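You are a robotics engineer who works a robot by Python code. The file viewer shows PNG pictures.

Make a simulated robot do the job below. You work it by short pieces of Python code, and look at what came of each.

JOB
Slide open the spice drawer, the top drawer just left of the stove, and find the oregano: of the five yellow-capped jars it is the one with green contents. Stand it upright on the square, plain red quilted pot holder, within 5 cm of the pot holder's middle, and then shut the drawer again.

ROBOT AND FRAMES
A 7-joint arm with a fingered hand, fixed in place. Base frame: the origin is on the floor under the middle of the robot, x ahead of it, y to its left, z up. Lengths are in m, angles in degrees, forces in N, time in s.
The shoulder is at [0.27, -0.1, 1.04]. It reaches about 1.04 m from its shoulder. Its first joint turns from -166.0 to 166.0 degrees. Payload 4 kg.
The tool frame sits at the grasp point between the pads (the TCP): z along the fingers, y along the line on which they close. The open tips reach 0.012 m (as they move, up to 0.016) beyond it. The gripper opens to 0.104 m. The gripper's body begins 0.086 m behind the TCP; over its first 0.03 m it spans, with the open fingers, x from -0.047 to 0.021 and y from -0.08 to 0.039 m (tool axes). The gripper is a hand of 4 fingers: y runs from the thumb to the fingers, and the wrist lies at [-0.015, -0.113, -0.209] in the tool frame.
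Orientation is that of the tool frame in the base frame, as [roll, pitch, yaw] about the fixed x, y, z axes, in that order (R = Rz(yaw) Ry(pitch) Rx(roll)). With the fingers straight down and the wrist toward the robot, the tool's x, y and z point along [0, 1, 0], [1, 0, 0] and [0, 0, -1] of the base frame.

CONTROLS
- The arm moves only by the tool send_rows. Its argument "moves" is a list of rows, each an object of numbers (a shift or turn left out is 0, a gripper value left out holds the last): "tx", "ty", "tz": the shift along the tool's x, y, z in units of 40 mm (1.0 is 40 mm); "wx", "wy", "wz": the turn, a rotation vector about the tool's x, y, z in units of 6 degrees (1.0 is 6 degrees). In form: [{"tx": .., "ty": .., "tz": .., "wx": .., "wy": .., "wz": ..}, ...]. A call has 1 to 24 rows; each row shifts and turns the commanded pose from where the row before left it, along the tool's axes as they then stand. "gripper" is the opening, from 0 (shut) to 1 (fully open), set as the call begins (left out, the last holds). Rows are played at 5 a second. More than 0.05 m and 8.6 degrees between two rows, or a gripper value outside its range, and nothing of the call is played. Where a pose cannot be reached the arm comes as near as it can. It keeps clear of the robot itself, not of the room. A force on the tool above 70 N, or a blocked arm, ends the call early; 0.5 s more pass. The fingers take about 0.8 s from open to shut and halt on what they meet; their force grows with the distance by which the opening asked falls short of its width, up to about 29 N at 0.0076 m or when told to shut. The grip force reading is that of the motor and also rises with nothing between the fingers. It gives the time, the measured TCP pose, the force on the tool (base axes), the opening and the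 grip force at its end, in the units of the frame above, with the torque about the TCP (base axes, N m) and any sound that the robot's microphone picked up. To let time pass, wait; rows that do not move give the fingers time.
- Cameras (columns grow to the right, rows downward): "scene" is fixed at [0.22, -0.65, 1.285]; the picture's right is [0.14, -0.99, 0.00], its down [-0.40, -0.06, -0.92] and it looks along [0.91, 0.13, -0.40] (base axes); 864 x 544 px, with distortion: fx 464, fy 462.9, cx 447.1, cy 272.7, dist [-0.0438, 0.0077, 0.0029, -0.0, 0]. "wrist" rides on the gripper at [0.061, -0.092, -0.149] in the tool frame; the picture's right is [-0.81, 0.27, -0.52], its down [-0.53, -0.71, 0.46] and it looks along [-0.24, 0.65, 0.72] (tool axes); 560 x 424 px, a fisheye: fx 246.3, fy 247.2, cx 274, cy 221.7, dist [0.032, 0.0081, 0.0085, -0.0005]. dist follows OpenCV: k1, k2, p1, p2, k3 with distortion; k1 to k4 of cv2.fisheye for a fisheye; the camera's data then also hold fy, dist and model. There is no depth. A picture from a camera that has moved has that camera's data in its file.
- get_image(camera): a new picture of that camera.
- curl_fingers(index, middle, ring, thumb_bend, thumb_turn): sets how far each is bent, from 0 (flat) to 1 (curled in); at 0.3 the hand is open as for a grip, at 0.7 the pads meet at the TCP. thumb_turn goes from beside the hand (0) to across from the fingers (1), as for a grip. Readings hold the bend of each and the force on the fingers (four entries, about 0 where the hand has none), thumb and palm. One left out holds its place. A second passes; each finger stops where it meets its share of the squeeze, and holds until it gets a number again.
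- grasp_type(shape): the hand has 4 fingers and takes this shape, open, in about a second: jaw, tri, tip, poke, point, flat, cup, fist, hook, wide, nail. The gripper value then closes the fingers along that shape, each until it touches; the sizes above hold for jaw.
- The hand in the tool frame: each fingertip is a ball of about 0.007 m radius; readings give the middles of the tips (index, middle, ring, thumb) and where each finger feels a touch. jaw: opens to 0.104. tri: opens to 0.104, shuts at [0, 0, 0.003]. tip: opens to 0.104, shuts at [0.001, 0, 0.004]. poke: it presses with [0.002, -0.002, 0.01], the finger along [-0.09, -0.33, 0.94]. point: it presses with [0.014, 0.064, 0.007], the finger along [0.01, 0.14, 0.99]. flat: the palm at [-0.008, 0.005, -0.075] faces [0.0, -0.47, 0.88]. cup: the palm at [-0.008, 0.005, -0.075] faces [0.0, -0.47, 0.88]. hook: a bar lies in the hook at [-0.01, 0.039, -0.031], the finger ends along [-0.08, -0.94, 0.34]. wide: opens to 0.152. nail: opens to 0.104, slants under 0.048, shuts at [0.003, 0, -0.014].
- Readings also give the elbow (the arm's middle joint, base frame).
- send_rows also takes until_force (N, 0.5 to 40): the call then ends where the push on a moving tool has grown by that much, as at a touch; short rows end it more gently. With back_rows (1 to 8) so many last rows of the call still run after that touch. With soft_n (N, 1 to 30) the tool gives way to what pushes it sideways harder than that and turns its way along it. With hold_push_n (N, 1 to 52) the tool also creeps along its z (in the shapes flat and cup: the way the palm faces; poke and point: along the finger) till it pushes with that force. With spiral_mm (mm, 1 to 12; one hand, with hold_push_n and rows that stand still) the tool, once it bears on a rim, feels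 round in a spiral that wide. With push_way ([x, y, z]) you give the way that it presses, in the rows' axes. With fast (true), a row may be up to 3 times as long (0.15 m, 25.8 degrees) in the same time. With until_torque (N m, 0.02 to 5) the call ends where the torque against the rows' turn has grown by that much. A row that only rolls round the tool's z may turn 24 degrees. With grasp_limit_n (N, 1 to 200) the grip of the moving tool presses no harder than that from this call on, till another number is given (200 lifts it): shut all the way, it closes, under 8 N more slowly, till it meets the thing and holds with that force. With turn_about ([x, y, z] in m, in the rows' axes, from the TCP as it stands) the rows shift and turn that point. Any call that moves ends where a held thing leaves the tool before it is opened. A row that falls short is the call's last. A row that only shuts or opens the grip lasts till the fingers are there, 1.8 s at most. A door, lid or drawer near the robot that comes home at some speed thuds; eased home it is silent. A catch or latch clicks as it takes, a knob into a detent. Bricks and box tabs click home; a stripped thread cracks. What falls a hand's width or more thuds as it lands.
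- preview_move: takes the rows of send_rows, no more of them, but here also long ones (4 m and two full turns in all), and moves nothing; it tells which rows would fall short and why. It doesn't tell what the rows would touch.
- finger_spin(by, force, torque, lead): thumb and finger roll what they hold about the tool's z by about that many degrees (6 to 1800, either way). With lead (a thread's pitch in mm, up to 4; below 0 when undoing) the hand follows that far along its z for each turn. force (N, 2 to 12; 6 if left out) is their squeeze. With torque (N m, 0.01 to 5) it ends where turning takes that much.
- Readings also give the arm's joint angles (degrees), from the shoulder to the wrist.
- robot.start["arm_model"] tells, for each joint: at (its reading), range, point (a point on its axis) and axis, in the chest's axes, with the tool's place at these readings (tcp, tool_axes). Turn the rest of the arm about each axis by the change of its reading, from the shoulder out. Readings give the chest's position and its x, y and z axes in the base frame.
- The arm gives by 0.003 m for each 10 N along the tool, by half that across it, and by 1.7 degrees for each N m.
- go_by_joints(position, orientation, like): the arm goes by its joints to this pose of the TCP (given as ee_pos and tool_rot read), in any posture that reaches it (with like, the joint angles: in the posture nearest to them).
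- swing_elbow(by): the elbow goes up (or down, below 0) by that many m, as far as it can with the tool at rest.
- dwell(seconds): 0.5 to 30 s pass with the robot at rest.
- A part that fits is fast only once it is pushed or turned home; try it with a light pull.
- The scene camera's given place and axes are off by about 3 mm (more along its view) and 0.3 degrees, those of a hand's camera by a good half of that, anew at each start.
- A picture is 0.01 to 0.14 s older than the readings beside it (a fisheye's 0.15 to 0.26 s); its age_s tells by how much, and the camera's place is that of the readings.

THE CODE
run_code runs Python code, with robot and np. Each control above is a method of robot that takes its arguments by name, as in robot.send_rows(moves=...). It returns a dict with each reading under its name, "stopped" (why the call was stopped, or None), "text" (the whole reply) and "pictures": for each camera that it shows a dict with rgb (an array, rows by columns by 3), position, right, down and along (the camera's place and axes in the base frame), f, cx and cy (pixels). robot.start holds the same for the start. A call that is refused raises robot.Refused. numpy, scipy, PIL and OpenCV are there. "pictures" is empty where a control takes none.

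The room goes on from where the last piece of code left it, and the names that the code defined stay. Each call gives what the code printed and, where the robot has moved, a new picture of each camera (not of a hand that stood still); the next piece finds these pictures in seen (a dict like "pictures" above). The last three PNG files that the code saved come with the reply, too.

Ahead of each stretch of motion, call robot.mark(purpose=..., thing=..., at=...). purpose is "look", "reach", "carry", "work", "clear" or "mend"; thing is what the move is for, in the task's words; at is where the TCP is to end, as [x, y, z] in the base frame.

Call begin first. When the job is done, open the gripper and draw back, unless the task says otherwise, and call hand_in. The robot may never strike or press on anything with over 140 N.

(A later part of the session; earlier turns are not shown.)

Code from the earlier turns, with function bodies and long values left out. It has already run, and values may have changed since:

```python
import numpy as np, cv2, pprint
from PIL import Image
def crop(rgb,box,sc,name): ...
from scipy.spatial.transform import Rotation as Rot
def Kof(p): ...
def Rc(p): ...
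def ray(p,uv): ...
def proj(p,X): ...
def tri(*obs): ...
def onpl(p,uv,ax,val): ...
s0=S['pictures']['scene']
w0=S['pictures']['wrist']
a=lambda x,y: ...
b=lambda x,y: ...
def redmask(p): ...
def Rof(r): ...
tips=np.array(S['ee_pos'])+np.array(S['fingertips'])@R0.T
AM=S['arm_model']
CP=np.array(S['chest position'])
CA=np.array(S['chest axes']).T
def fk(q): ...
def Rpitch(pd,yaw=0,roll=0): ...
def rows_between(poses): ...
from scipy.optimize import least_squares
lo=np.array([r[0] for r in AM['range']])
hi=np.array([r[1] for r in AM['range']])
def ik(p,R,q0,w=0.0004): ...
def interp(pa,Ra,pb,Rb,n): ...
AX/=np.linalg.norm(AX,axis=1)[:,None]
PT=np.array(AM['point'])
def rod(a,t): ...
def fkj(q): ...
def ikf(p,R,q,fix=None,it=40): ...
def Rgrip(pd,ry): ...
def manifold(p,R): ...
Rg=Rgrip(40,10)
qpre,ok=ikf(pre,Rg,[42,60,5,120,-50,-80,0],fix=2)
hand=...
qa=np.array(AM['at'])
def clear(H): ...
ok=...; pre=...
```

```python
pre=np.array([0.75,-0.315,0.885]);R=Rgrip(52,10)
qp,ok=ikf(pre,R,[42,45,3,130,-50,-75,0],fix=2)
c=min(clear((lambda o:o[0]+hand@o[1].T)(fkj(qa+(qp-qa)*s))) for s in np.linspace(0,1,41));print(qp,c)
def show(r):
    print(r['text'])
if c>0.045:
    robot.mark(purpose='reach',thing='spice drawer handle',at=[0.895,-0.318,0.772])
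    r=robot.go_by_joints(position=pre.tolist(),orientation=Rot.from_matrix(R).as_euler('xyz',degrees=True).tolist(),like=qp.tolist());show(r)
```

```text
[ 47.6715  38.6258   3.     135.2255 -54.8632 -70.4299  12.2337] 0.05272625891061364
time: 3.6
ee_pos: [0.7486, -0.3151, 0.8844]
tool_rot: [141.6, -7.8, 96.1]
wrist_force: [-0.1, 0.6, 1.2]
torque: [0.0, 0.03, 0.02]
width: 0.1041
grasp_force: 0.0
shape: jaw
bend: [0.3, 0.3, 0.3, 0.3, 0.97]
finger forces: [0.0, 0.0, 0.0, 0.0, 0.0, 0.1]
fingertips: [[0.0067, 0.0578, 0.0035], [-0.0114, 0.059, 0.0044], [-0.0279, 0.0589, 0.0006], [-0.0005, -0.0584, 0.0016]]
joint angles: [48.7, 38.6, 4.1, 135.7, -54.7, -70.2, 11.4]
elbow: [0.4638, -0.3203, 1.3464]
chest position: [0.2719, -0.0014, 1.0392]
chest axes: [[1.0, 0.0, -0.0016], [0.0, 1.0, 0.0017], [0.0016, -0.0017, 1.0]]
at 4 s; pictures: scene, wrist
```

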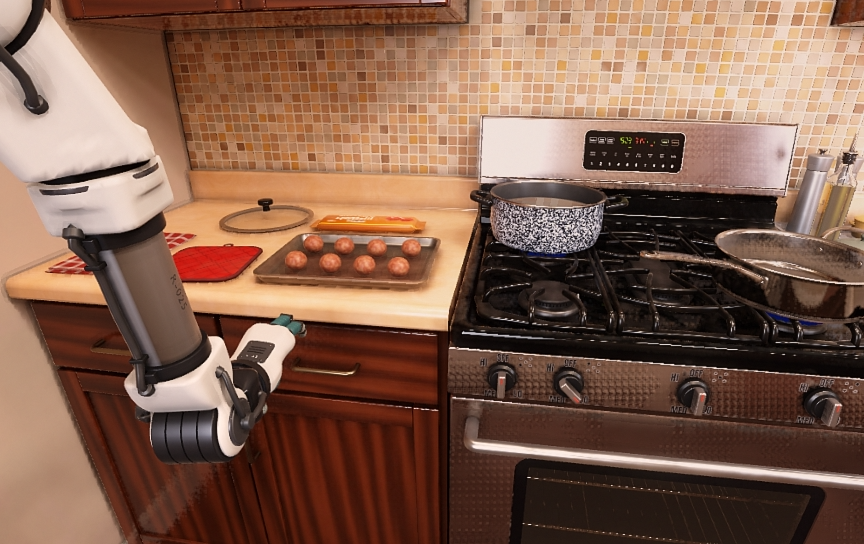

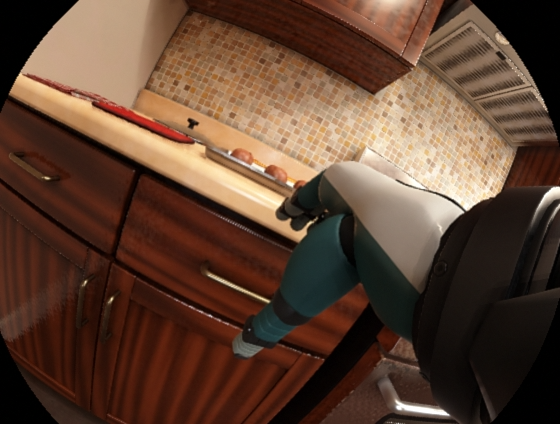

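```python
w1=seen['wrist'];s1=seen['scene'];r1=r
print({k:v for k,v in w1.items() if k!='rgb'})
crop(w1['rgb'],(180,240,290,320),10,'a.png')
crop(w1['rgb'],(0,70,320,350),4,'b.png')
for X in ([0.922,-0.2555,0.775],[0.891,-0.275,0.776],[0.891,-0.33,0.776]): print((proj(w1,X)[0]+.5-[180,240])*10)
```

```text
{'position': array([ 0.5808, -0.2804,  0.9526]), 'right': array([-0.0099, -0.8868,  0.462 ]), 'down': array([-0.2285, -0.4478, -0.8645]), 'along': array([ 0.9735, -0.1142, -0.1981]), 'f': 246.3, 'cx': 274.0, 'cy': 221.7, 'fy': 247.2, 'dist': array([ 0.032 ,  0.0081,  0.0085, -0.0005]), 'model': 'fisheye', 'age_s': 0.246}
[242.7506 244.329 ]
[313.2365 384.6395]
[661.4238 549.7201]
at 4 s; pictures: a.png, b.png
```

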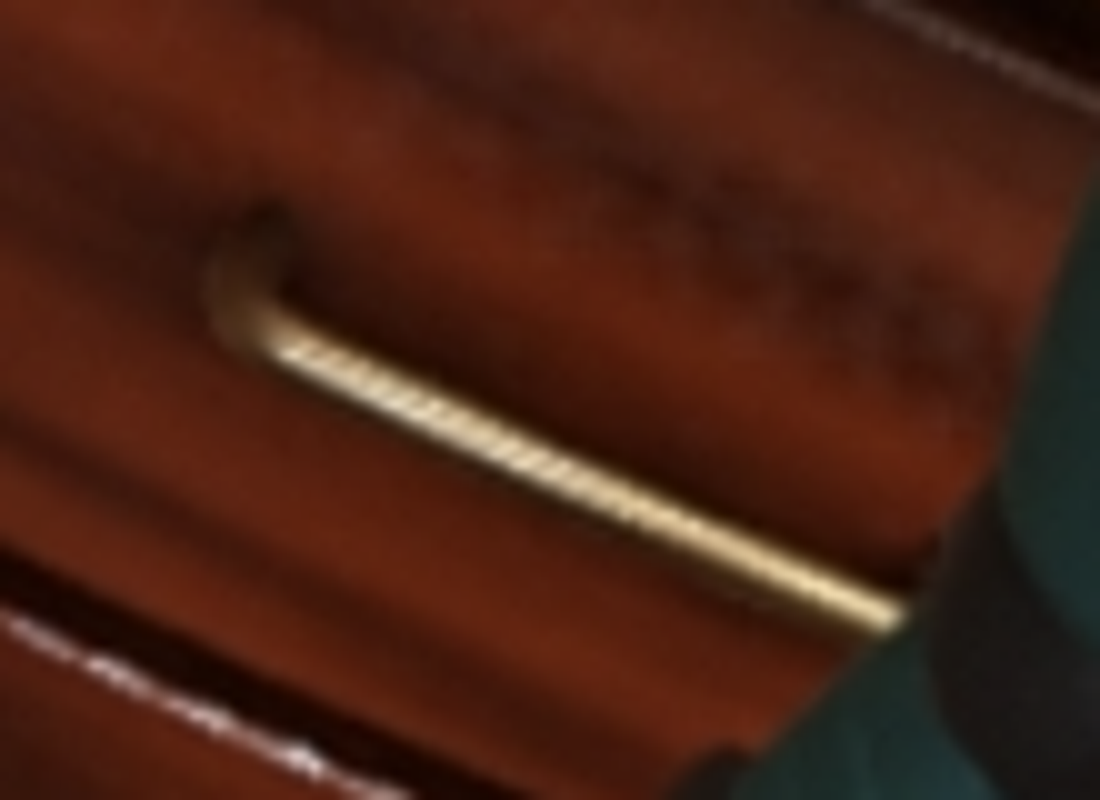

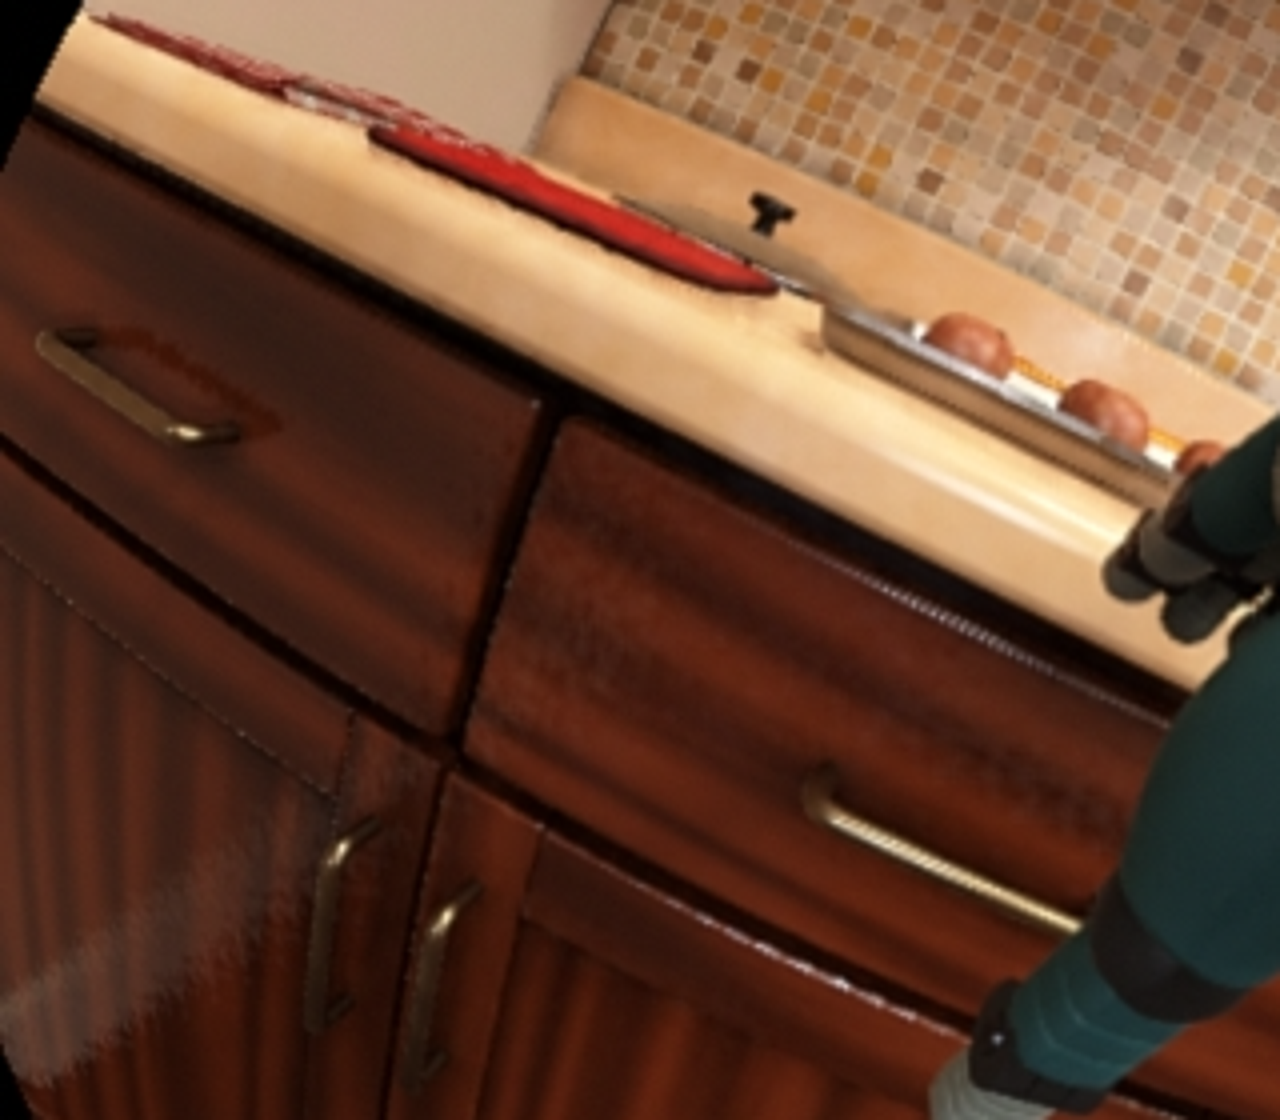

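```python
c_=lambda x,y:(x/4-.5,y/4-.5+70)
d_=lambda x,y:(x/10-.5+180,y/10-.5+240)
e_=lambda x,y:(x/10-.5+270,y/10-.5+335)
f_=lambda x,y:(x/10-.5+215,y/10-.5+235)
g_=lambda x,y:(x/7-.5+50,y/7-.5+100)
ties=[[(s0,a(796,65)),(w0,b(651,183)),(w1,c_(772,205))],[(s0,a(685,196)),(w0,b(552,308))],[(s0,a(138,275)),(w0,b(128,231))],[(s0,a(354,287)),(w0,b(292,333))],[(s0,a(400,151)),(w0,b(338,122))],[(s0,a(588,166)),(w0,b(472,210))],
[(s0,a(888,241)),(w0,b(738,511)),(w1,c_(968,357))],[(s0,a(940,191)),(w0,b(764,436))],
[(s0,e_(285,243)),(w0,f_(262,255)),(w1,d_(268,238))],[(s0,a(458,497)),(w0,b(313,518)),(w1,c_(232,432))],[(s0,a(306,484)),(w0,b(205,443)),(w1,c_(90,337))],
[(s0,a(703,611)),(w0,b(461,664)),(w1,c_(464,750))]]
known=[(s0,g_(757,553),tips[0]),(s0,g_(845,560),tips[1]),(s0,g_(915,537),tips[2]),(s0,g_(275,697),tips[3])]
barobs=[(s0,e_(300,343)),(s0,e_(750,385)),(w0,f_(280,395)),(w0,f_(580,562)),(w1,d_(400,410)),(w1,d_(800,590))]
def corr(p,x):
    k=x[:6] if p['model']!='fisheye' else x[6:12]
    R=Rc(p);Rn=R@Rot.from_rotvec(k[3:]).as_matrix();o=dict(p);o['position']=p['position']+R@k[:3];o['right'],o['down'],o['along']=Rn.T;return o
def res(x):
    out=[x[:3]/0.003,x[3:6]/np.radians(.3),x[6:9]/0.0018,x[9:12]/np.radians(.18)]
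    for i,t in enumerate(ties):
        for p,u in t: out.append((proj(corr(p,x),x[14+3*i:17+3*i])[0]-u)/0.7)
    for p,u,X in known: out.append((proj(corr(p,x),X)[0]-u)/1.5)
    for p,u in barobs:
        o,d=ray(corr(p,x),u);n=np.cross(d,[0,1,0]);n/=np.linalg.norm(n);out.append([n@(np.array([x[12],0,x[13]])-o)/0.001])
    return np.concatenate(out)
x0=np.r_[np.zeros(12),0.891,0.776,np.concatenate([tri(*t)[0] for t in ties])]
sol=least_squares(res,x0,x_scale=0.003);CX=sol.x[:12]
print('scene',CX[:3],np.degrees(CX[3:6]),'wrist',CX[6:9],np.degrees(CX[9:12]));print('bar',sol.x[12:14],'rms',np.sqrt((sol.fun**2).mean()));print(sol.x[14:].reshape(-1,3))
print(np.sqrt(np.diag(np.linalg.inv(sol.jac.T@sol.jac)))[12:14])
C=lambda p:corr(p,CX)
print(onpl(C(s0),e_(880,295),0,0.921),onpl(C(s0),e_(285,243),0,0.921))
```

```text
scene [ 0.0006 -0.0008  0.0028] [0.1036 0.2306 0.0746] wrist [ 0.0006  0.0003 -0.0011] [0.0222 0.0299 0.001 ]
bar [0.892  0.7783] rms 0.34256000262789527
[[ 1.3559  0.0087  0.9668]
 [ 1.1382 -0.0093  0.9207]
 [ 0.95    0.2886  0.919 ]
 [ 0.9548  0.1197  0.9182]
 [ 1.1939  0.2856  0.9288]
 [ 1.2018  0.1186  0.9183]
 [ 1.0347 -0.2269  0.9376]
 [ 1.1336 -0.2215  0.9374]
 [ 0.9261 -0.2591  0.7757]
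 [ 0.925   0.0576  0.7772]
 [ 0.9252  0.1774  0.777 ]
 [ 0.9251 -0.1095  0.7027]]
[0.0021 0.0015]
[ 0.921  -0.3811  0.7796] [ 0.921  -0.2624  0.7796]
at 4 s; pictures: none, as the robot has not moved
```

```python
from scipy.spatial.transform import Slerp
from scipy.interpolate import PchipInterpolator
def pose(r): return np.array(r['ee_pos']),Rof(r)
def path(start,way,n,ease=True):
    # smooth path through the way points, n rows, eased at both ends
    P=np.array([start[0]]+[w[0] for w in way],float);Rs=Rot.from_matrix(np.array([start[1]]+[w[1] for w in way]))
    d=np.linalg.norm(np.diff(P,axis=0),axis=1);an=(Rs[:-1].inv()*Rs[1:]).magnitude()
    u=np.r_[0,np.cumsum(np.maximum(np.hypot(d,an*0.25),1e-6))];u/=u[-1]
    if ease:
        k=np.arange(n)+.5;ramp=max(1.0,min(3.0,n/3));v=np.minimum(1,np.minimum(k,n-k)/ramp);s=np.cumsum(v)/v.sum()
    else: s=np.arange(1,n+1)/n
    s=np.clip(s,0,1)
    Pi=PchipInterpolator(u,P)(s) if len(way)>1 else P[0]+np.outer(s,P[1]-P[0])
    Ri=Slerp(u,Rs)(s).as_matrix()
    return [start]+list(zip(Pi,Ri))
def go(way,n,ease=True,start=None,check=True,**kw):
    global r
    rows=rows_between(path(start or pose(r),way,n,ease))
    if check:
        pv=robot.preview_move(moves=rows)['text'].split('\n')[0]
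        if not pv.startswith('every row'): print('NOT MOVED',pv);return None
    r=robot.send_rows(moves=rows,**kw);show(r);return r
bar=np.array([0.892,-0.313,0.778]);app=np.array([np.cos(np.radians(40)),0,-np.sin(np.radians(40))])
go([(bar-0.03*app,Rg)],8,gripper=0.25)
```

```text
time: 5.7
ee_pos: [0.8714, -0.3124, 0.7981]
tool_rot: [129.5, -6.4, 97.9]
wrist_force: [-0.3, 0.6, 1.3]
torque: [0.04, -0.02, 0.0]
width: 0.0257
grasp_force: 0.0
shape: jaw
bend: [0.6, 0.6, 0.6, 0.61, 1.0]
finger forces: [0.1, 0.1, 0.0, 0.0, 0.0, 0.1]
fingertips: [[0.0056, 0.0192, 0.0041], [-0.012, 0.02, 0.0042], [-0.0271, 0.0213, -0.0008], [0.0004, -0.0211, 0.0025]]
joint angles: [42.8, 60.6, 8.5, 115.7, -46.8, -79.4, 4.1]
elbow: [0.5609, -0.3577, 1.214]
joints allow a turn about the tool's z of: [360.0, -280.0]
chest position: [0.2721, -0.0015, 1.0391]
chest axes: [[1.0, 0.0, -0.0018], [0.0, 1.0, 0.0018], [0.0018, -0.0018, 1.0]]
at 6 s; pictures: scene, wrist
```

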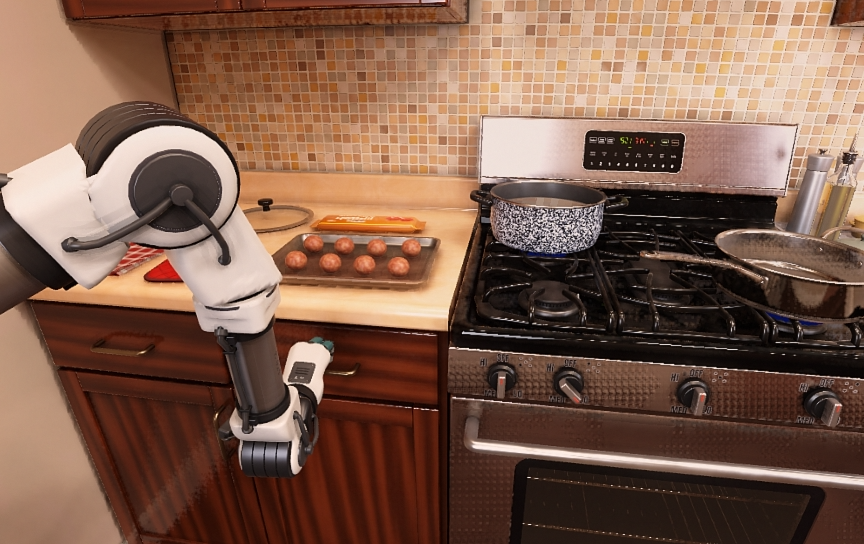

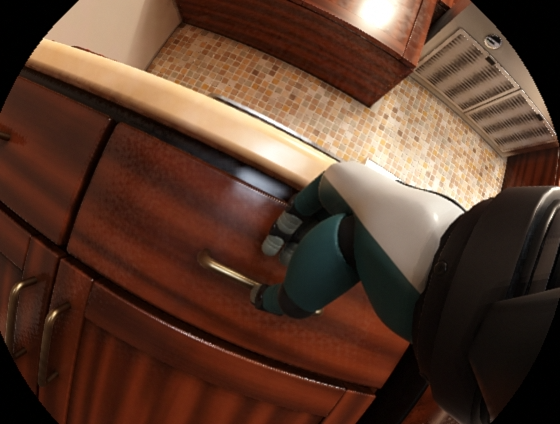

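```python
w2=seen['wrist']
def overlay(p,box,sc,name,pts,gain=1.0):
    x0,y0,x1,y1=box
    im=cv2.resize(np.clip(255*(p['rgb'][y0:y1,x0:x1]/255.)**(1/gain),0,255).astype(np.uint8),None,fx=sc,fy=sc,interpolation=cv2.INTER_CUBIC)
    if len(pts):
        for u in proj(C(p),pts): cv2.circle(im,tuple(int(round(v)) for v in (u+.5-[x0,y0])*sc),3,(0,255,0),-1)
    Image.fromarray(im).save(name)
P,Q=pose(r)
overlay(w2,(180,220,340,330),8,'a.png',[[0.892,y,0.7783] for y in np.arange(-0.27,-0.375,-0.01)]+[[0.925,-0.259,0.777]]+list(P+np.array(r['fingertips'])@Q.T),1.5)
```

```text
at 6 s; pictures: a.png
```

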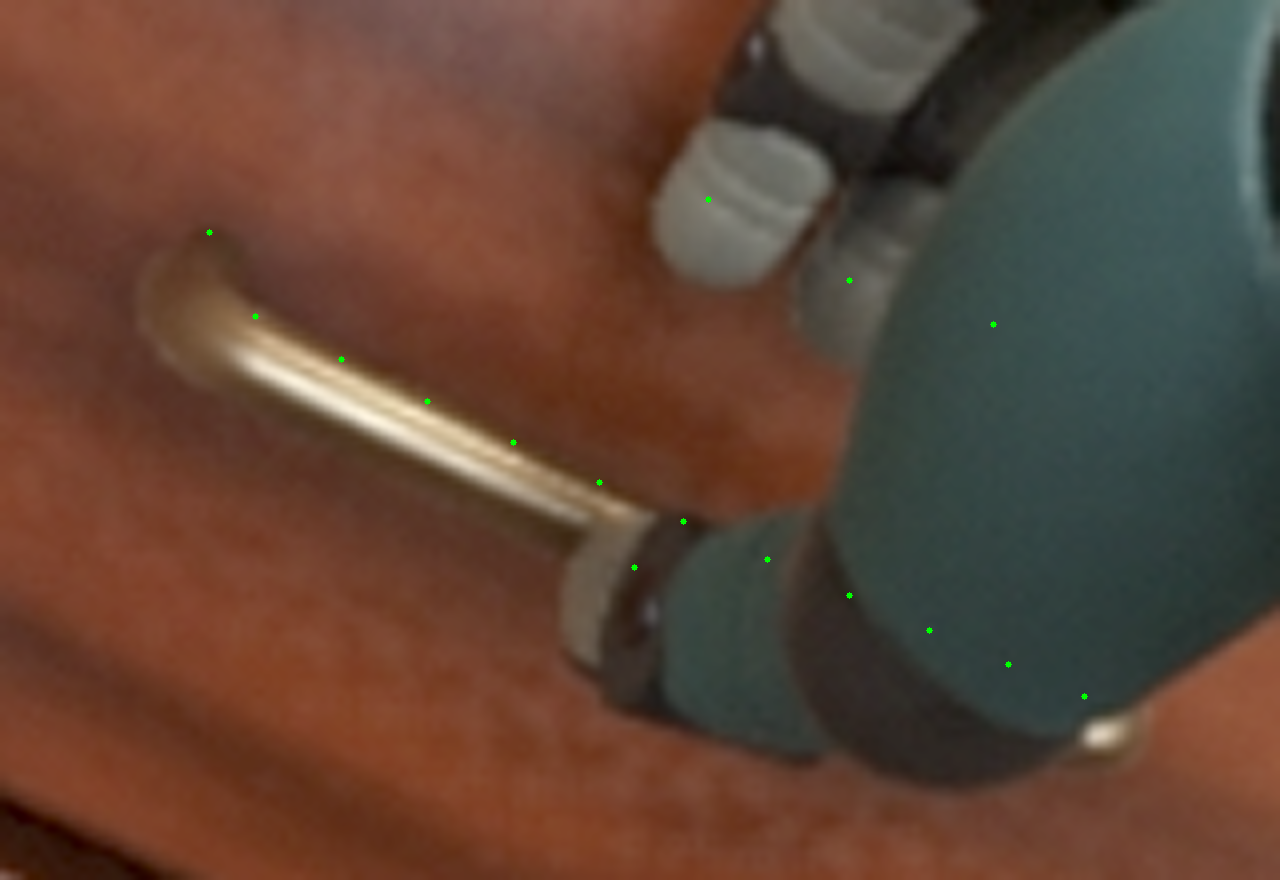

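```python
g=robot.get_image(camera='wrist');print(g['text']);w2=g['pictures']['wrist']
P,Q=pose(r)
tips2=P+np.array(r['fingertips'])@Q.T
overlay(w2,(180,220,340,330),8,'a.png',[[0.892,y,0.7783] for y in np.arange(-0.27,-0.375,-0.01)]+[[0.925,-0.259,0.777]]+list(tips2),1.5)
overlay(w0,(215,180,335,370),6,'b.png',list(tips),1.5)
overlay(w2,(0,100,130,400),4,'c.png',[[0.9251,-0.1095,0.7027]],1.5)
```

```text
taken
at 6 s; pictures: a.png, b.png, c.png
```

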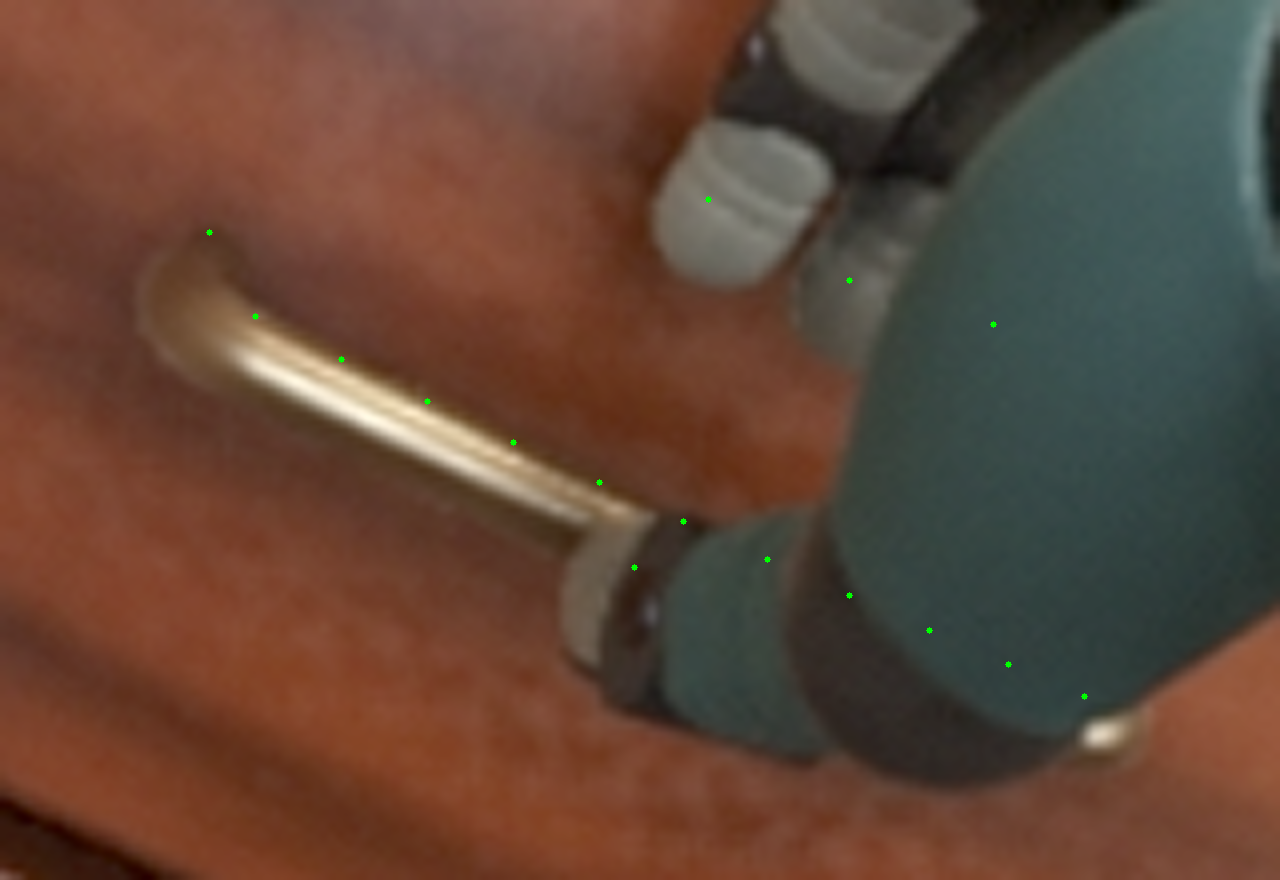

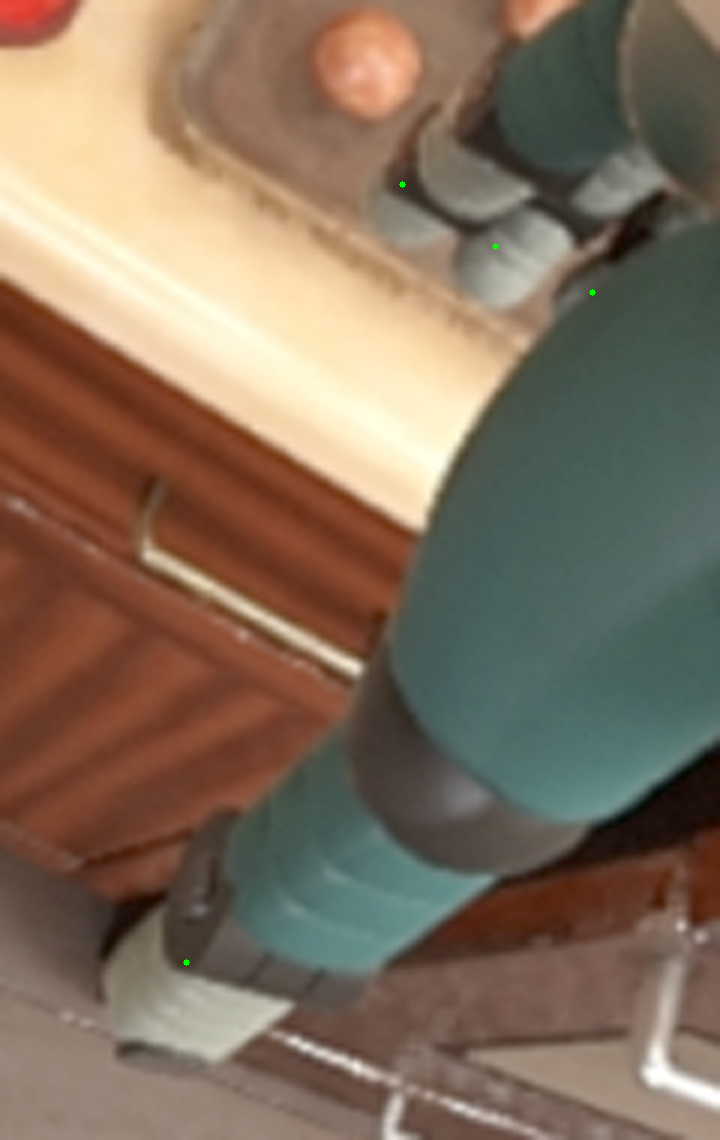

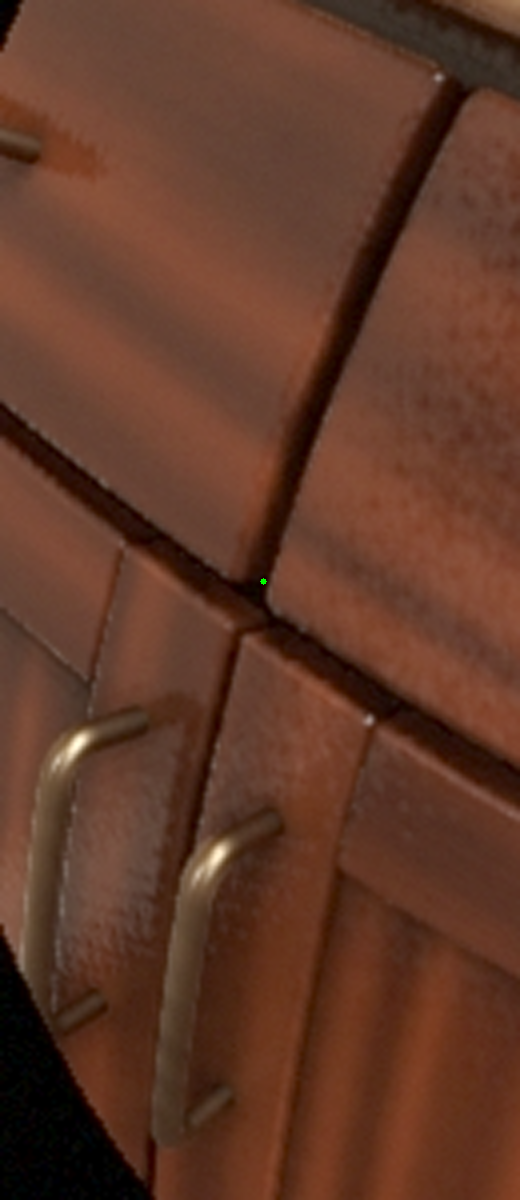

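```python
h_=lambda x,y:(x/8-.5+180,y/8-.5+220)
i_=lambda x,y:(x/6-.5+215,y/6-.5+180)
j_=lambda x,y:(x/4-.5,y/4-.5+100)
known+= [(w2,h_(720,220),tips2[0]),(w2,h_(860,300),tips2[1]),(w2,h_(638,592),tips2[3]),(w0,i_(500,264),tips[1]),(w0,i_(410,203),tips[0])]*2
ties[-1].append((w2,j_(268,603)));ties[8].append((w2,h_(205,265)))
barobs+=[(w2,h_(330,400)),(w2,h_(540,503))]*2
sol=least_squares(res,sol.x,x_scale=0.003);CX=sol.x[:12]
print('scene',CX[:3],np.degrees(CX[3:6]),'wrist',CX[6:9],np.degrees(CX[9:12]));print('bar',sol.x[12:14],'rms',np.sqrt((sol.fun**2).mean()));print(sol.x[14:].reshape(-1,3))
print(sol.fun[-10:])
overlay(w2,(180,220,340,330),8,'a.png',[[sol.x[12],y,sol.x[13]] for y in np.arange(-0.27,-0.375,-0.01)]+[sol.x[14+24:17+24]]+list(tips2),1.5)
```

```text
scene [ 0.0013 -0.0005  0.0025] [0.1509 0.2027 0.039 ] wrist [-0.0004 -0.0024 -0.0013] [-0.0593  0.0808 -0.1043]
bar [0.8959 0.7752] rms 0.6378041551225963
[[ 1.357   0.01    0.9669]
 [ 1.1402 -0.0077  0.9202]
 [ 0.9509  0.2901  0.9186]
 [ 0.9564  0.1216  0.9175]
 [ 1.1938  0.2861  0.929 ]
 [ 1.2031  0.12    0.918 ]
 [ 1.0359 -0.2256  0.9382]
 [ 1.1363 -0.2203  0.9368]
 [ 0.929  -0.2581  0.7743]
 [ 0.9254  0.0584  0.7777]
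 [ 0.9254  0.178   0.7775]
 [ 0.9311 -0.1068  0.697 ]]
[-0.3627 -0.2601  0.9519  0.8013 -1.7479 -2.5911  0.7819  1.0226  0.7819  1.0226]
at 6 s; pictures: a.png
```

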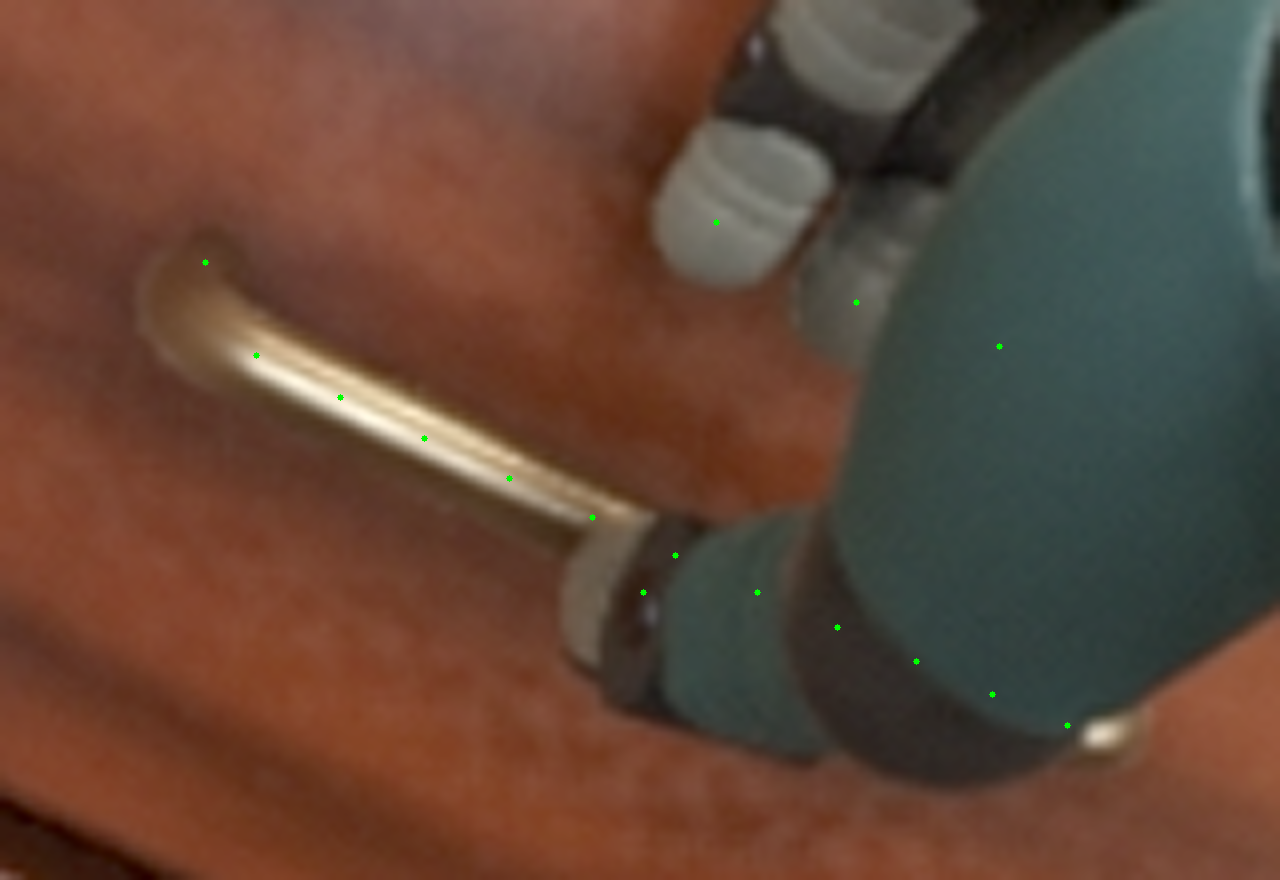

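```python
bar=np.array([0.8945,-0.313,0.7750])
P,Q=pose(r)
go([(bar+0.007*app,Q)],6,ease=False,until_force=4)
if r['stopped'] is None:
    r=robot.send_rows(moves=[{'tx':0}],gripper=0);show(r)
```

```text
time: 7.8
ee_pos: [0.8986, -0.3136, 0.7691]
tool_rot: [129.5, -6.4, 97.9]
wrist_force: [-0.4, -0.3, 0.1]
torque: [-0.02, 0.0, 0.0]
width: 0.0257
grasp_force: 0.0
shape: jaw
bend: [0.6, 0.6, 0.6, 0.61, 1.0]
finger forces: [0.0, 0.0, 0.1, 0.0, 0.1, 0.1]
fingertips: [[0.0056, 0.0192, 0.0041], [-0.012, 0.02, 0.0042], [-0.0271, 0.0213, -0.0008], [0.0004, -0.0211, 0.0025]]
joint angles: [41.2, 65.2, 9.1, 109.5, -45.7, -77.8, 4.5]
elbow: [0.5779, -0.3592, 1.1814]
joints allow a turn about the tool's z of: [360.0, -280.0]
chest position: [0.2721, -0.0015, 1.0391]
chest axes: [[1.0, 0.0, -0.0018], [0.0, 1.0, 0.0018], [0.0018, -0.0018, 1.0]]
time: 9.3
ee_pos: [0.9013, -0.3123, 0.7663]
tool_rot: [129.8, -6.4, 97.8]
wrist_force: [4.4, -0.5, -0.4]
mean force: [1.24, -0.03, -0.02]
torque: [0.07, 0.01, 0.04]
width: 0.0
grasp_force: 29.0
shape: jaw
bend: [0.69, 0.71, 0.7, 0.7, 1.0]
finger forces: [11.9, 2.8, 1.6, 0.0, 18.6, 0.1]
fingertips: [[0.0069, 0.0094, 0.004], [-0.0106, 0.0047, 0.0022], [-0.0271, 0.0061, -0.0003], [0.0016, -0.0021, 0.0021]]
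touch: [[0.0074, 0.0079, -0.0026], [-0.01, 0.0065, -0.0039], [-0.0267, 0.0076, -0.009], [0.0006, -0.0002, -0.0051]]
joint angles: [41.1, 65.4, 9.1, 109.3, -45.7, -77.6, 4.5]
elbow: [0.5803, -0.3604, 1.1786]
joints allow a turn about the tool's z of: [360.0, -280.0]
chest position: [0.2737, -0.0019, 1.0375]
chest axes: [[1.0, 0.0, -0.0021], [0.0, 1.0, 0.0019], [0.0021, -0.0019, 1.0]]
at 10 s; pictures: scene, wrist
```

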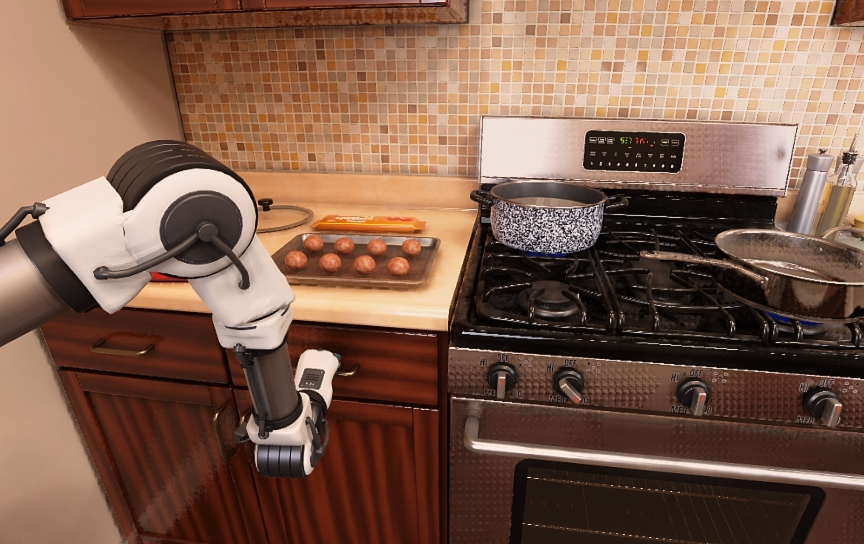

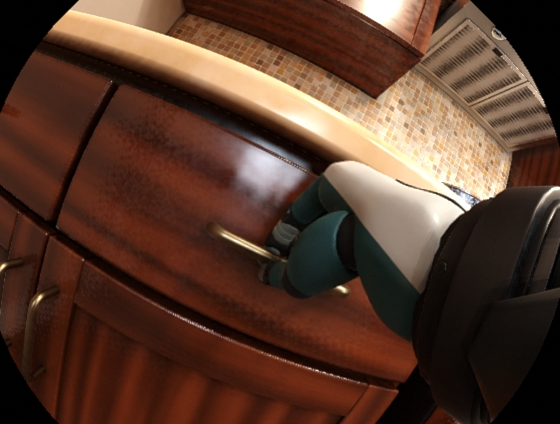

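```python
grip_pose=pose(r);P,Q=grip_pose
robot.mark(purpose='work',thing='spice drawer',at=(P+[-0.28,0,0]).round(3).tolist())
n=22;k=np.arange(n)+.5;v=np.minimum(1,np.minimum(k,n-k)/6);s=np.cumsum(v)/v.sum()
rows=rows_between([(P,Q)]+[(P+np.array([-0.28*x,0,0]),Q) for x in s])
pv=robot.preview_move(moves=rows)['text'];print(pv)
if pv.startswith('every'):
    r=robot.send_rows(moves=rows);show(r)
```

```text
every row is in reach
fingertips at the last pose, as now bent (base frame): [[0.625, -0.307, 0.774], [0.623, -0.323, 0.769], [0.624, -0.34, 0.77], [0.619, -0.313, 0.769]]
time: 14.3
ee_pos: [0.621, -0.3122, 0.7655]
tool_rot: [129.6, -6.4, 97.9]
wrist_force: [2.7, 0.2, -12.3]
torque: [0.0, -0.06, 0.07]
width: 0.0
grasp_force: 28.8
shape: jaw
bend: [0.7, 0.72, 0.71, 0.72, 1.0]
finger forces: [15.2, 0.0, 2.0, 0.0, 33.5, 0.1]
fingertips: [[0.0026, 0.007, 0.0031], [-0.011, 0.0019, 0.0008], [-0.0277, 0.0026, -0.001], [-0.0002, -0.0021, 0.001]]
touch: [[0.0029, 0.0055, -0.0025], -, [-0.0273, 0.007, -0.0102], [-0.0003, -0.0001, -0.0048]]
joint angles: [60.7, 66.8, -4.2, 137.4, -72.7, -98.9, -15.4]
elbow: [0.4665, -0.4546, 1.1738]
joints allow a turn about the tool's z of: [30.0, -180.0]
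chest position: [0.2735, -0.0024, 1.0375]
chest axes: [[1.0, 0.0, -0.0021], [0.0, 1.0, 0.0024], [0.0021, -0.0024, 1.0]]
at 14 s; pictures: scene, wrist
```

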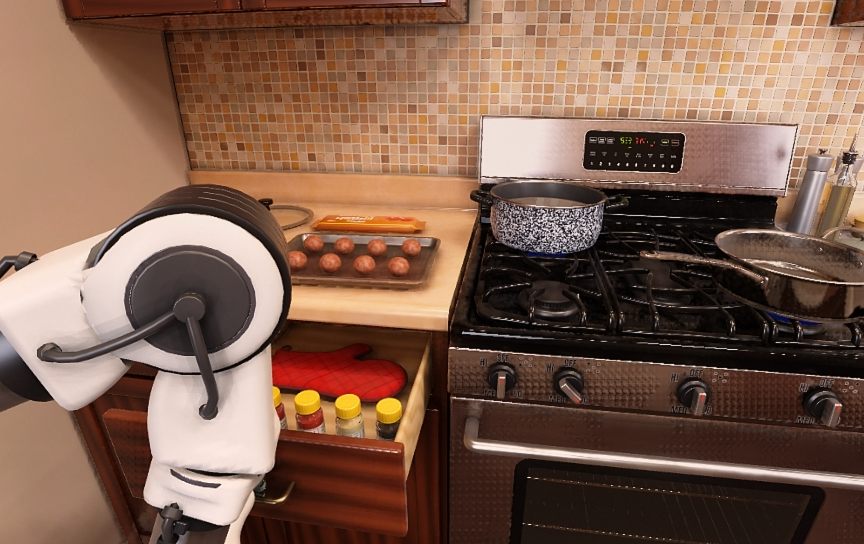

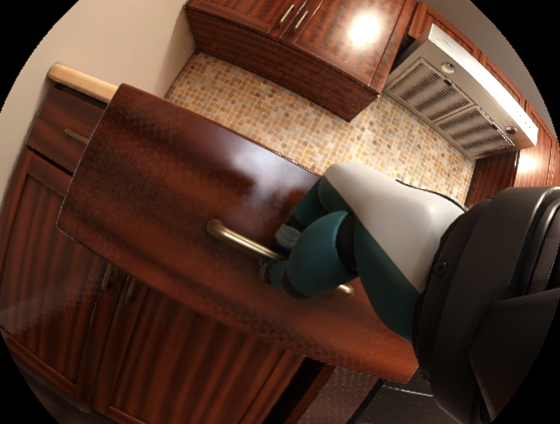

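```python
s3=seen['scene'];open_pose=pose(r)
crop(s3['rgb'],(250,320,450,480),6,'a.png')
for u in [(388.5,406),(347.5,402),(307.5,398)]:
    print([onpl(C(s3),u,2,z) for z in (0.80,0.82,0.84)])
print(onpl(C(s3),(403,443),2,0.853))
```

```text
[array([ 0.7897, -0.4768,  0.8   ]), array([ 0.7662, -0.484 ,  0.82  ]), array([ 0.7428, -0.4912,  0.84  ])]
[array([ 0.7894, -0.4095,  0.8   ]), array([ 0.766 , -0.4194,  0.82  ]), array([ 0.7426, -0.4294,  0.84  ])]
[array([ 0.7893, -0.3419,  0.8   ]), array([ 0.7659, -0.3546,  0.82  ]), array([ 0.7425, -0.3674,  0.84  ])]
[ 0.661  -0.5322  0.853 ]
at 14 s; pictures: a.png
```

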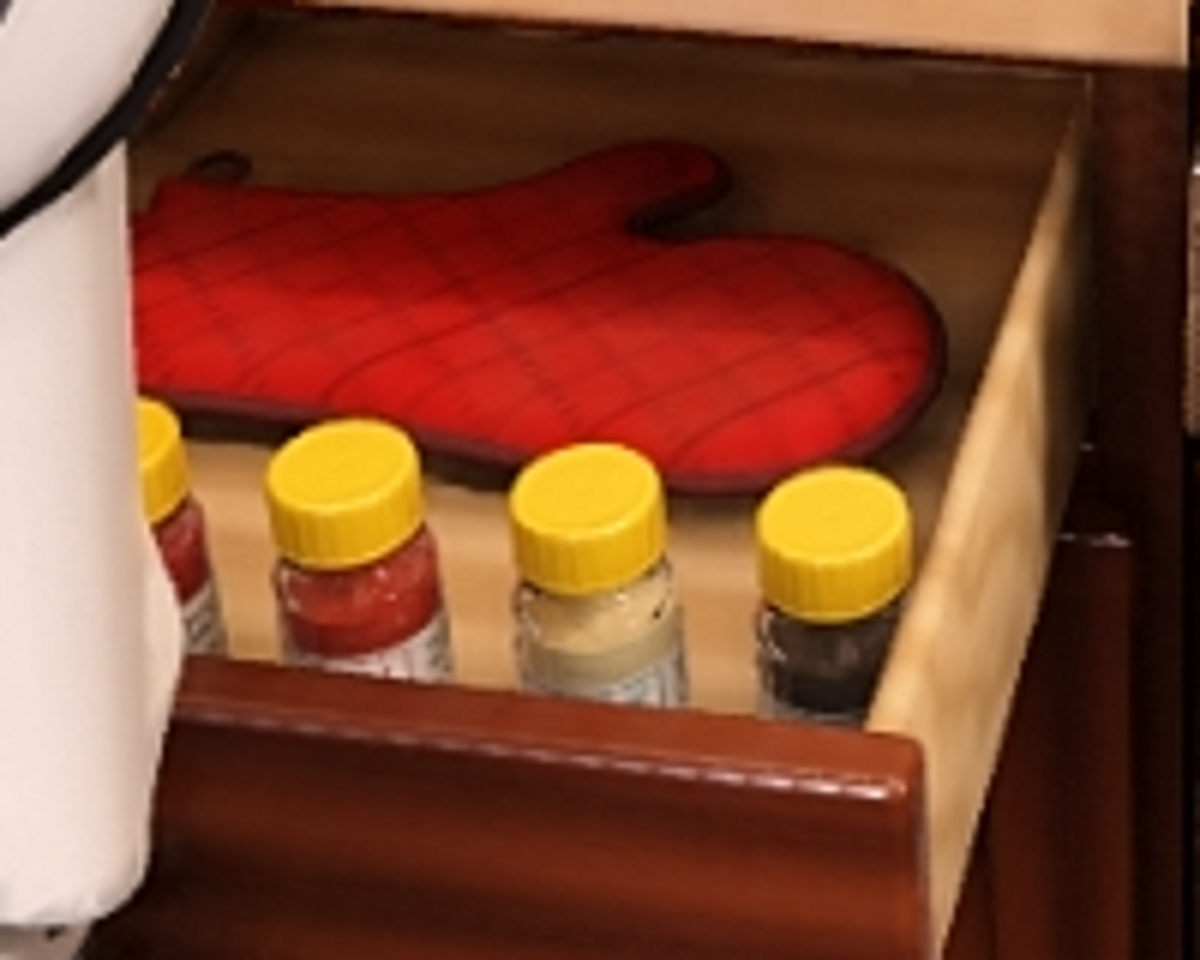

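```python
P,Q=pose(r)
Rdown=Rpitch(90)
way=[(P-0.032*app,Q),([0.593,-0.33,0.835],Rgrip(48,14)),([0.61,-0.335,0.895],Rgrip(62,14)),([0.68,-0.295,0.925],Rgrip(78,7)),([0.745,-0.24,0.915],Rdown)]
ps=path((P,Q),way,18);rows=[{'tx':0}]+rows_between(ps)
print(robot.preview_move(moves=rows)['text'])
q=np.array(r['joint angles'])
fing=np.array([[0.006,0.022,0.004],[-0.011,0.022,0.004],[-0.028,0.022,0],[0,-0.023,0.002],[0,0.035,-0.02],[-0.028,0.035,-0.02],[0,0.04,-0.05]])
def boxd(X,l,h): return np.linalg.norm(np.maximum(np.maximum(np.array(l)-X,X-np.array(h)),0),axis=1).min()
for p,R in ps:
    q,ok=ikf(p,R,q);H=p+fing@R.T
    print(p.round(3),q.round(0),'front',round(boxd(H,[0.646,-0.535,0.697],[0.667,-0.105,0.857])-0.008,3),'bar',round(np.hypot(H[:,0]-0.615,H[:,2]-0.774).min()-0.012,3))
print(np.max([[np.linalg.norm([x.get(k,0) for k in ('tx','ty','tz')])*0.04,np.linalg.norm([x.get(k,0) for k in ('wx','wy','wz')])*6] for x in rows],axis=0))
```

```text
every row is in reach
fingertips at the last pose, as now bent (base frame): [[0.749, -0.238, 0.916], [0.744, -0.252, 0.918], [0.745, -0.268, 0.92], [0.74, -0.241, 0.918]]
[ 0.621 -0.312  0.766] [ 61.  67.  -4. 137. -72. -99. -15.] front -0.002 bar 0.011
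[ 0.616 -0.312  0.768] [ 61.  66.  -4. 138. -73. -99. -15.] front 0.003 bar 0.008
[ 0.604 -0.312  0.777] [ 62.  65.  -6. 139. -75. -99. -15.] front 0.016 bar 0.005
[ 0.596 -0.313  0.792] [ 62.  62.  -7. 141. -76. -99. -14.] front 0.023 bar 0.019
[ 0.594 -0.321  0.813] [ 61.  57.  -9. 142. -77. -95.  -7.] front 0.024 bar 0.03
[ 0.593 -0.33   0.833] [ 60.  51. -11. 142. -78. -91.   0.] front 0.024 bar 0.045
[ 0.595 -0.332  0.854] [ 58.  44. -12. 143. -78. -86.   7.] front 0.022 bar 0.062
[ 0.6   -0.334  0.874] [ 55.  38. -14. 143. -78. -80.  14.] front 0.026 bar 0.08
[ 0.607 -0.335  0.891] [ 52.  32. -15. 143. -78. -74.  21.] front 0.034 bar 0.095
[ 0.617 -0.333  0.902] [ 48.  28. -15. 143. -78. -68.  26.] front 0.041 bar 0.106
[ 0.632 -0.326  0.912] [ 44.  24. -14. 142. -76. -61.  30.] front 0.048 bar 0.115
[ 0.65  -0.315  0.919] [ 40.  21. -13. 142. -74. -53.  34.] front 0.048 bar 0.125
[ 0.669 -0.302  0.924] [ 35.  18. -12. 141. -73. -45.  38.] front 0.052 bar 0.134
[ 0.687 -0.29   0.925] [ 32.  17. -10. 139. -72. -38.  41.] front 0.054 bar 0.141
[ 0.703 -0.278  0.924] [ 28.  17.  -8. 137. -71. -31.  44.] front 0.056 bar 0.147
[ 0.72  -0.263  0.922] [ 25.  17.  -6. 135. -71. -25.  47.] front 0.06 bar 0.154
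[ 0.734 -0.251  0.919] [ 22.  17.  -5. 133. -72. -20.  51.] front 0.066 bar 0.16
[ 0.742 -0.243  0.916] [ 21.  18.  -3. 132. -72. -16.  53.] front 0.069 bar 0.162
[ 0.745 -0.24   0.915] [ 21.  18.  -3. 132. -73. -15.  54.] front 0.07 bar 0.163
[0.0233 4.315 ]
at 14 s; pictures: scene, wrist
```

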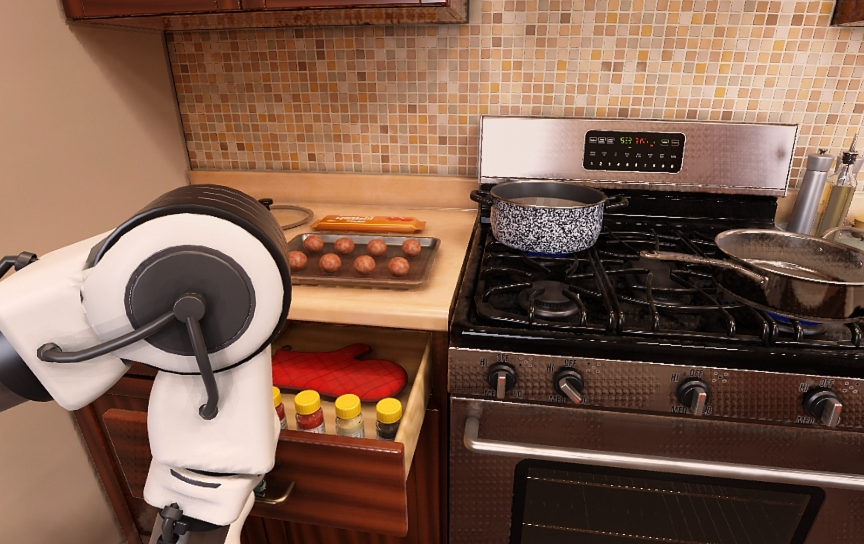

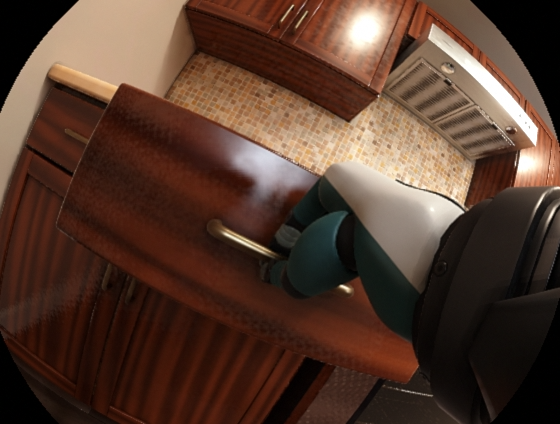

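```python
P,Q=pose(r)
robot.mark(purpose='clear',thing='spice drawer handle',at=(P-0.035*app).round(3).tolist())
rows=[{'tx':0}]+rows_between(path((P,Q),[(P-0.035*app,Q)],3))
r=robot.send_rows(moves=rows,gripper=0.25);print(r['ee_pos'],r['wrist_force'],r['width'],r['stopped'],r['finger forces'])
if r['stopped'] is None and np.linalg.norm(r['wrist_force'])<4:
    robot.mark(purpose='reach',thing='oregano jar',at=[0.77,-0.22,0.80])
    go(way[1:],13)
```

```text
[0.5939, -0.3121, 0.7906] [1.3, -0.6, -0.6] 0.027 None [0.0, 0.1, 0.0, 0.0, 0.1, 0.1]
time: 20.2
ee_pos: [0.7426, -0.2404, 0.9168]
tool_rot: [-179.9, -0.1, 90.0]
wrist_force: [0.4, 0.7, 0.3]
torque: [0.01, 0.04, 0.0]
width: 0.027
grasp_force: 0.0
shape: jaw
bend: [0.61, 0.6, 0.6, 0.59, 1.0]
finger forces: [0.1, 0.0, 0.0, 0.1, 0.1, 0.1]
fingertips: [[0.0063, 0.019, 0.0037], [-0.0112, 0.0204, 0.0044], [-0.0272, 0.022, 0.0], [0.0001, -0.0208, 0.0026]]
joint angles: [25.7, 17.5, 2.5, 132.2, -71.9, -13.9, 52.1]
elbow: [0.4221, -0.1711, 1.4338]
joints allow a turn about the tool's z of: [0.0, -320.0]
chest position: [0.2715, -0.0016, 1.0382]
chest axes: [[1.0, 0.0001, -0.0016], [-0.0001, 1.0, 0.0012], [0.0016, -0.0012, 1.0]]
at 20 s; pictures: scene, wrist
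```

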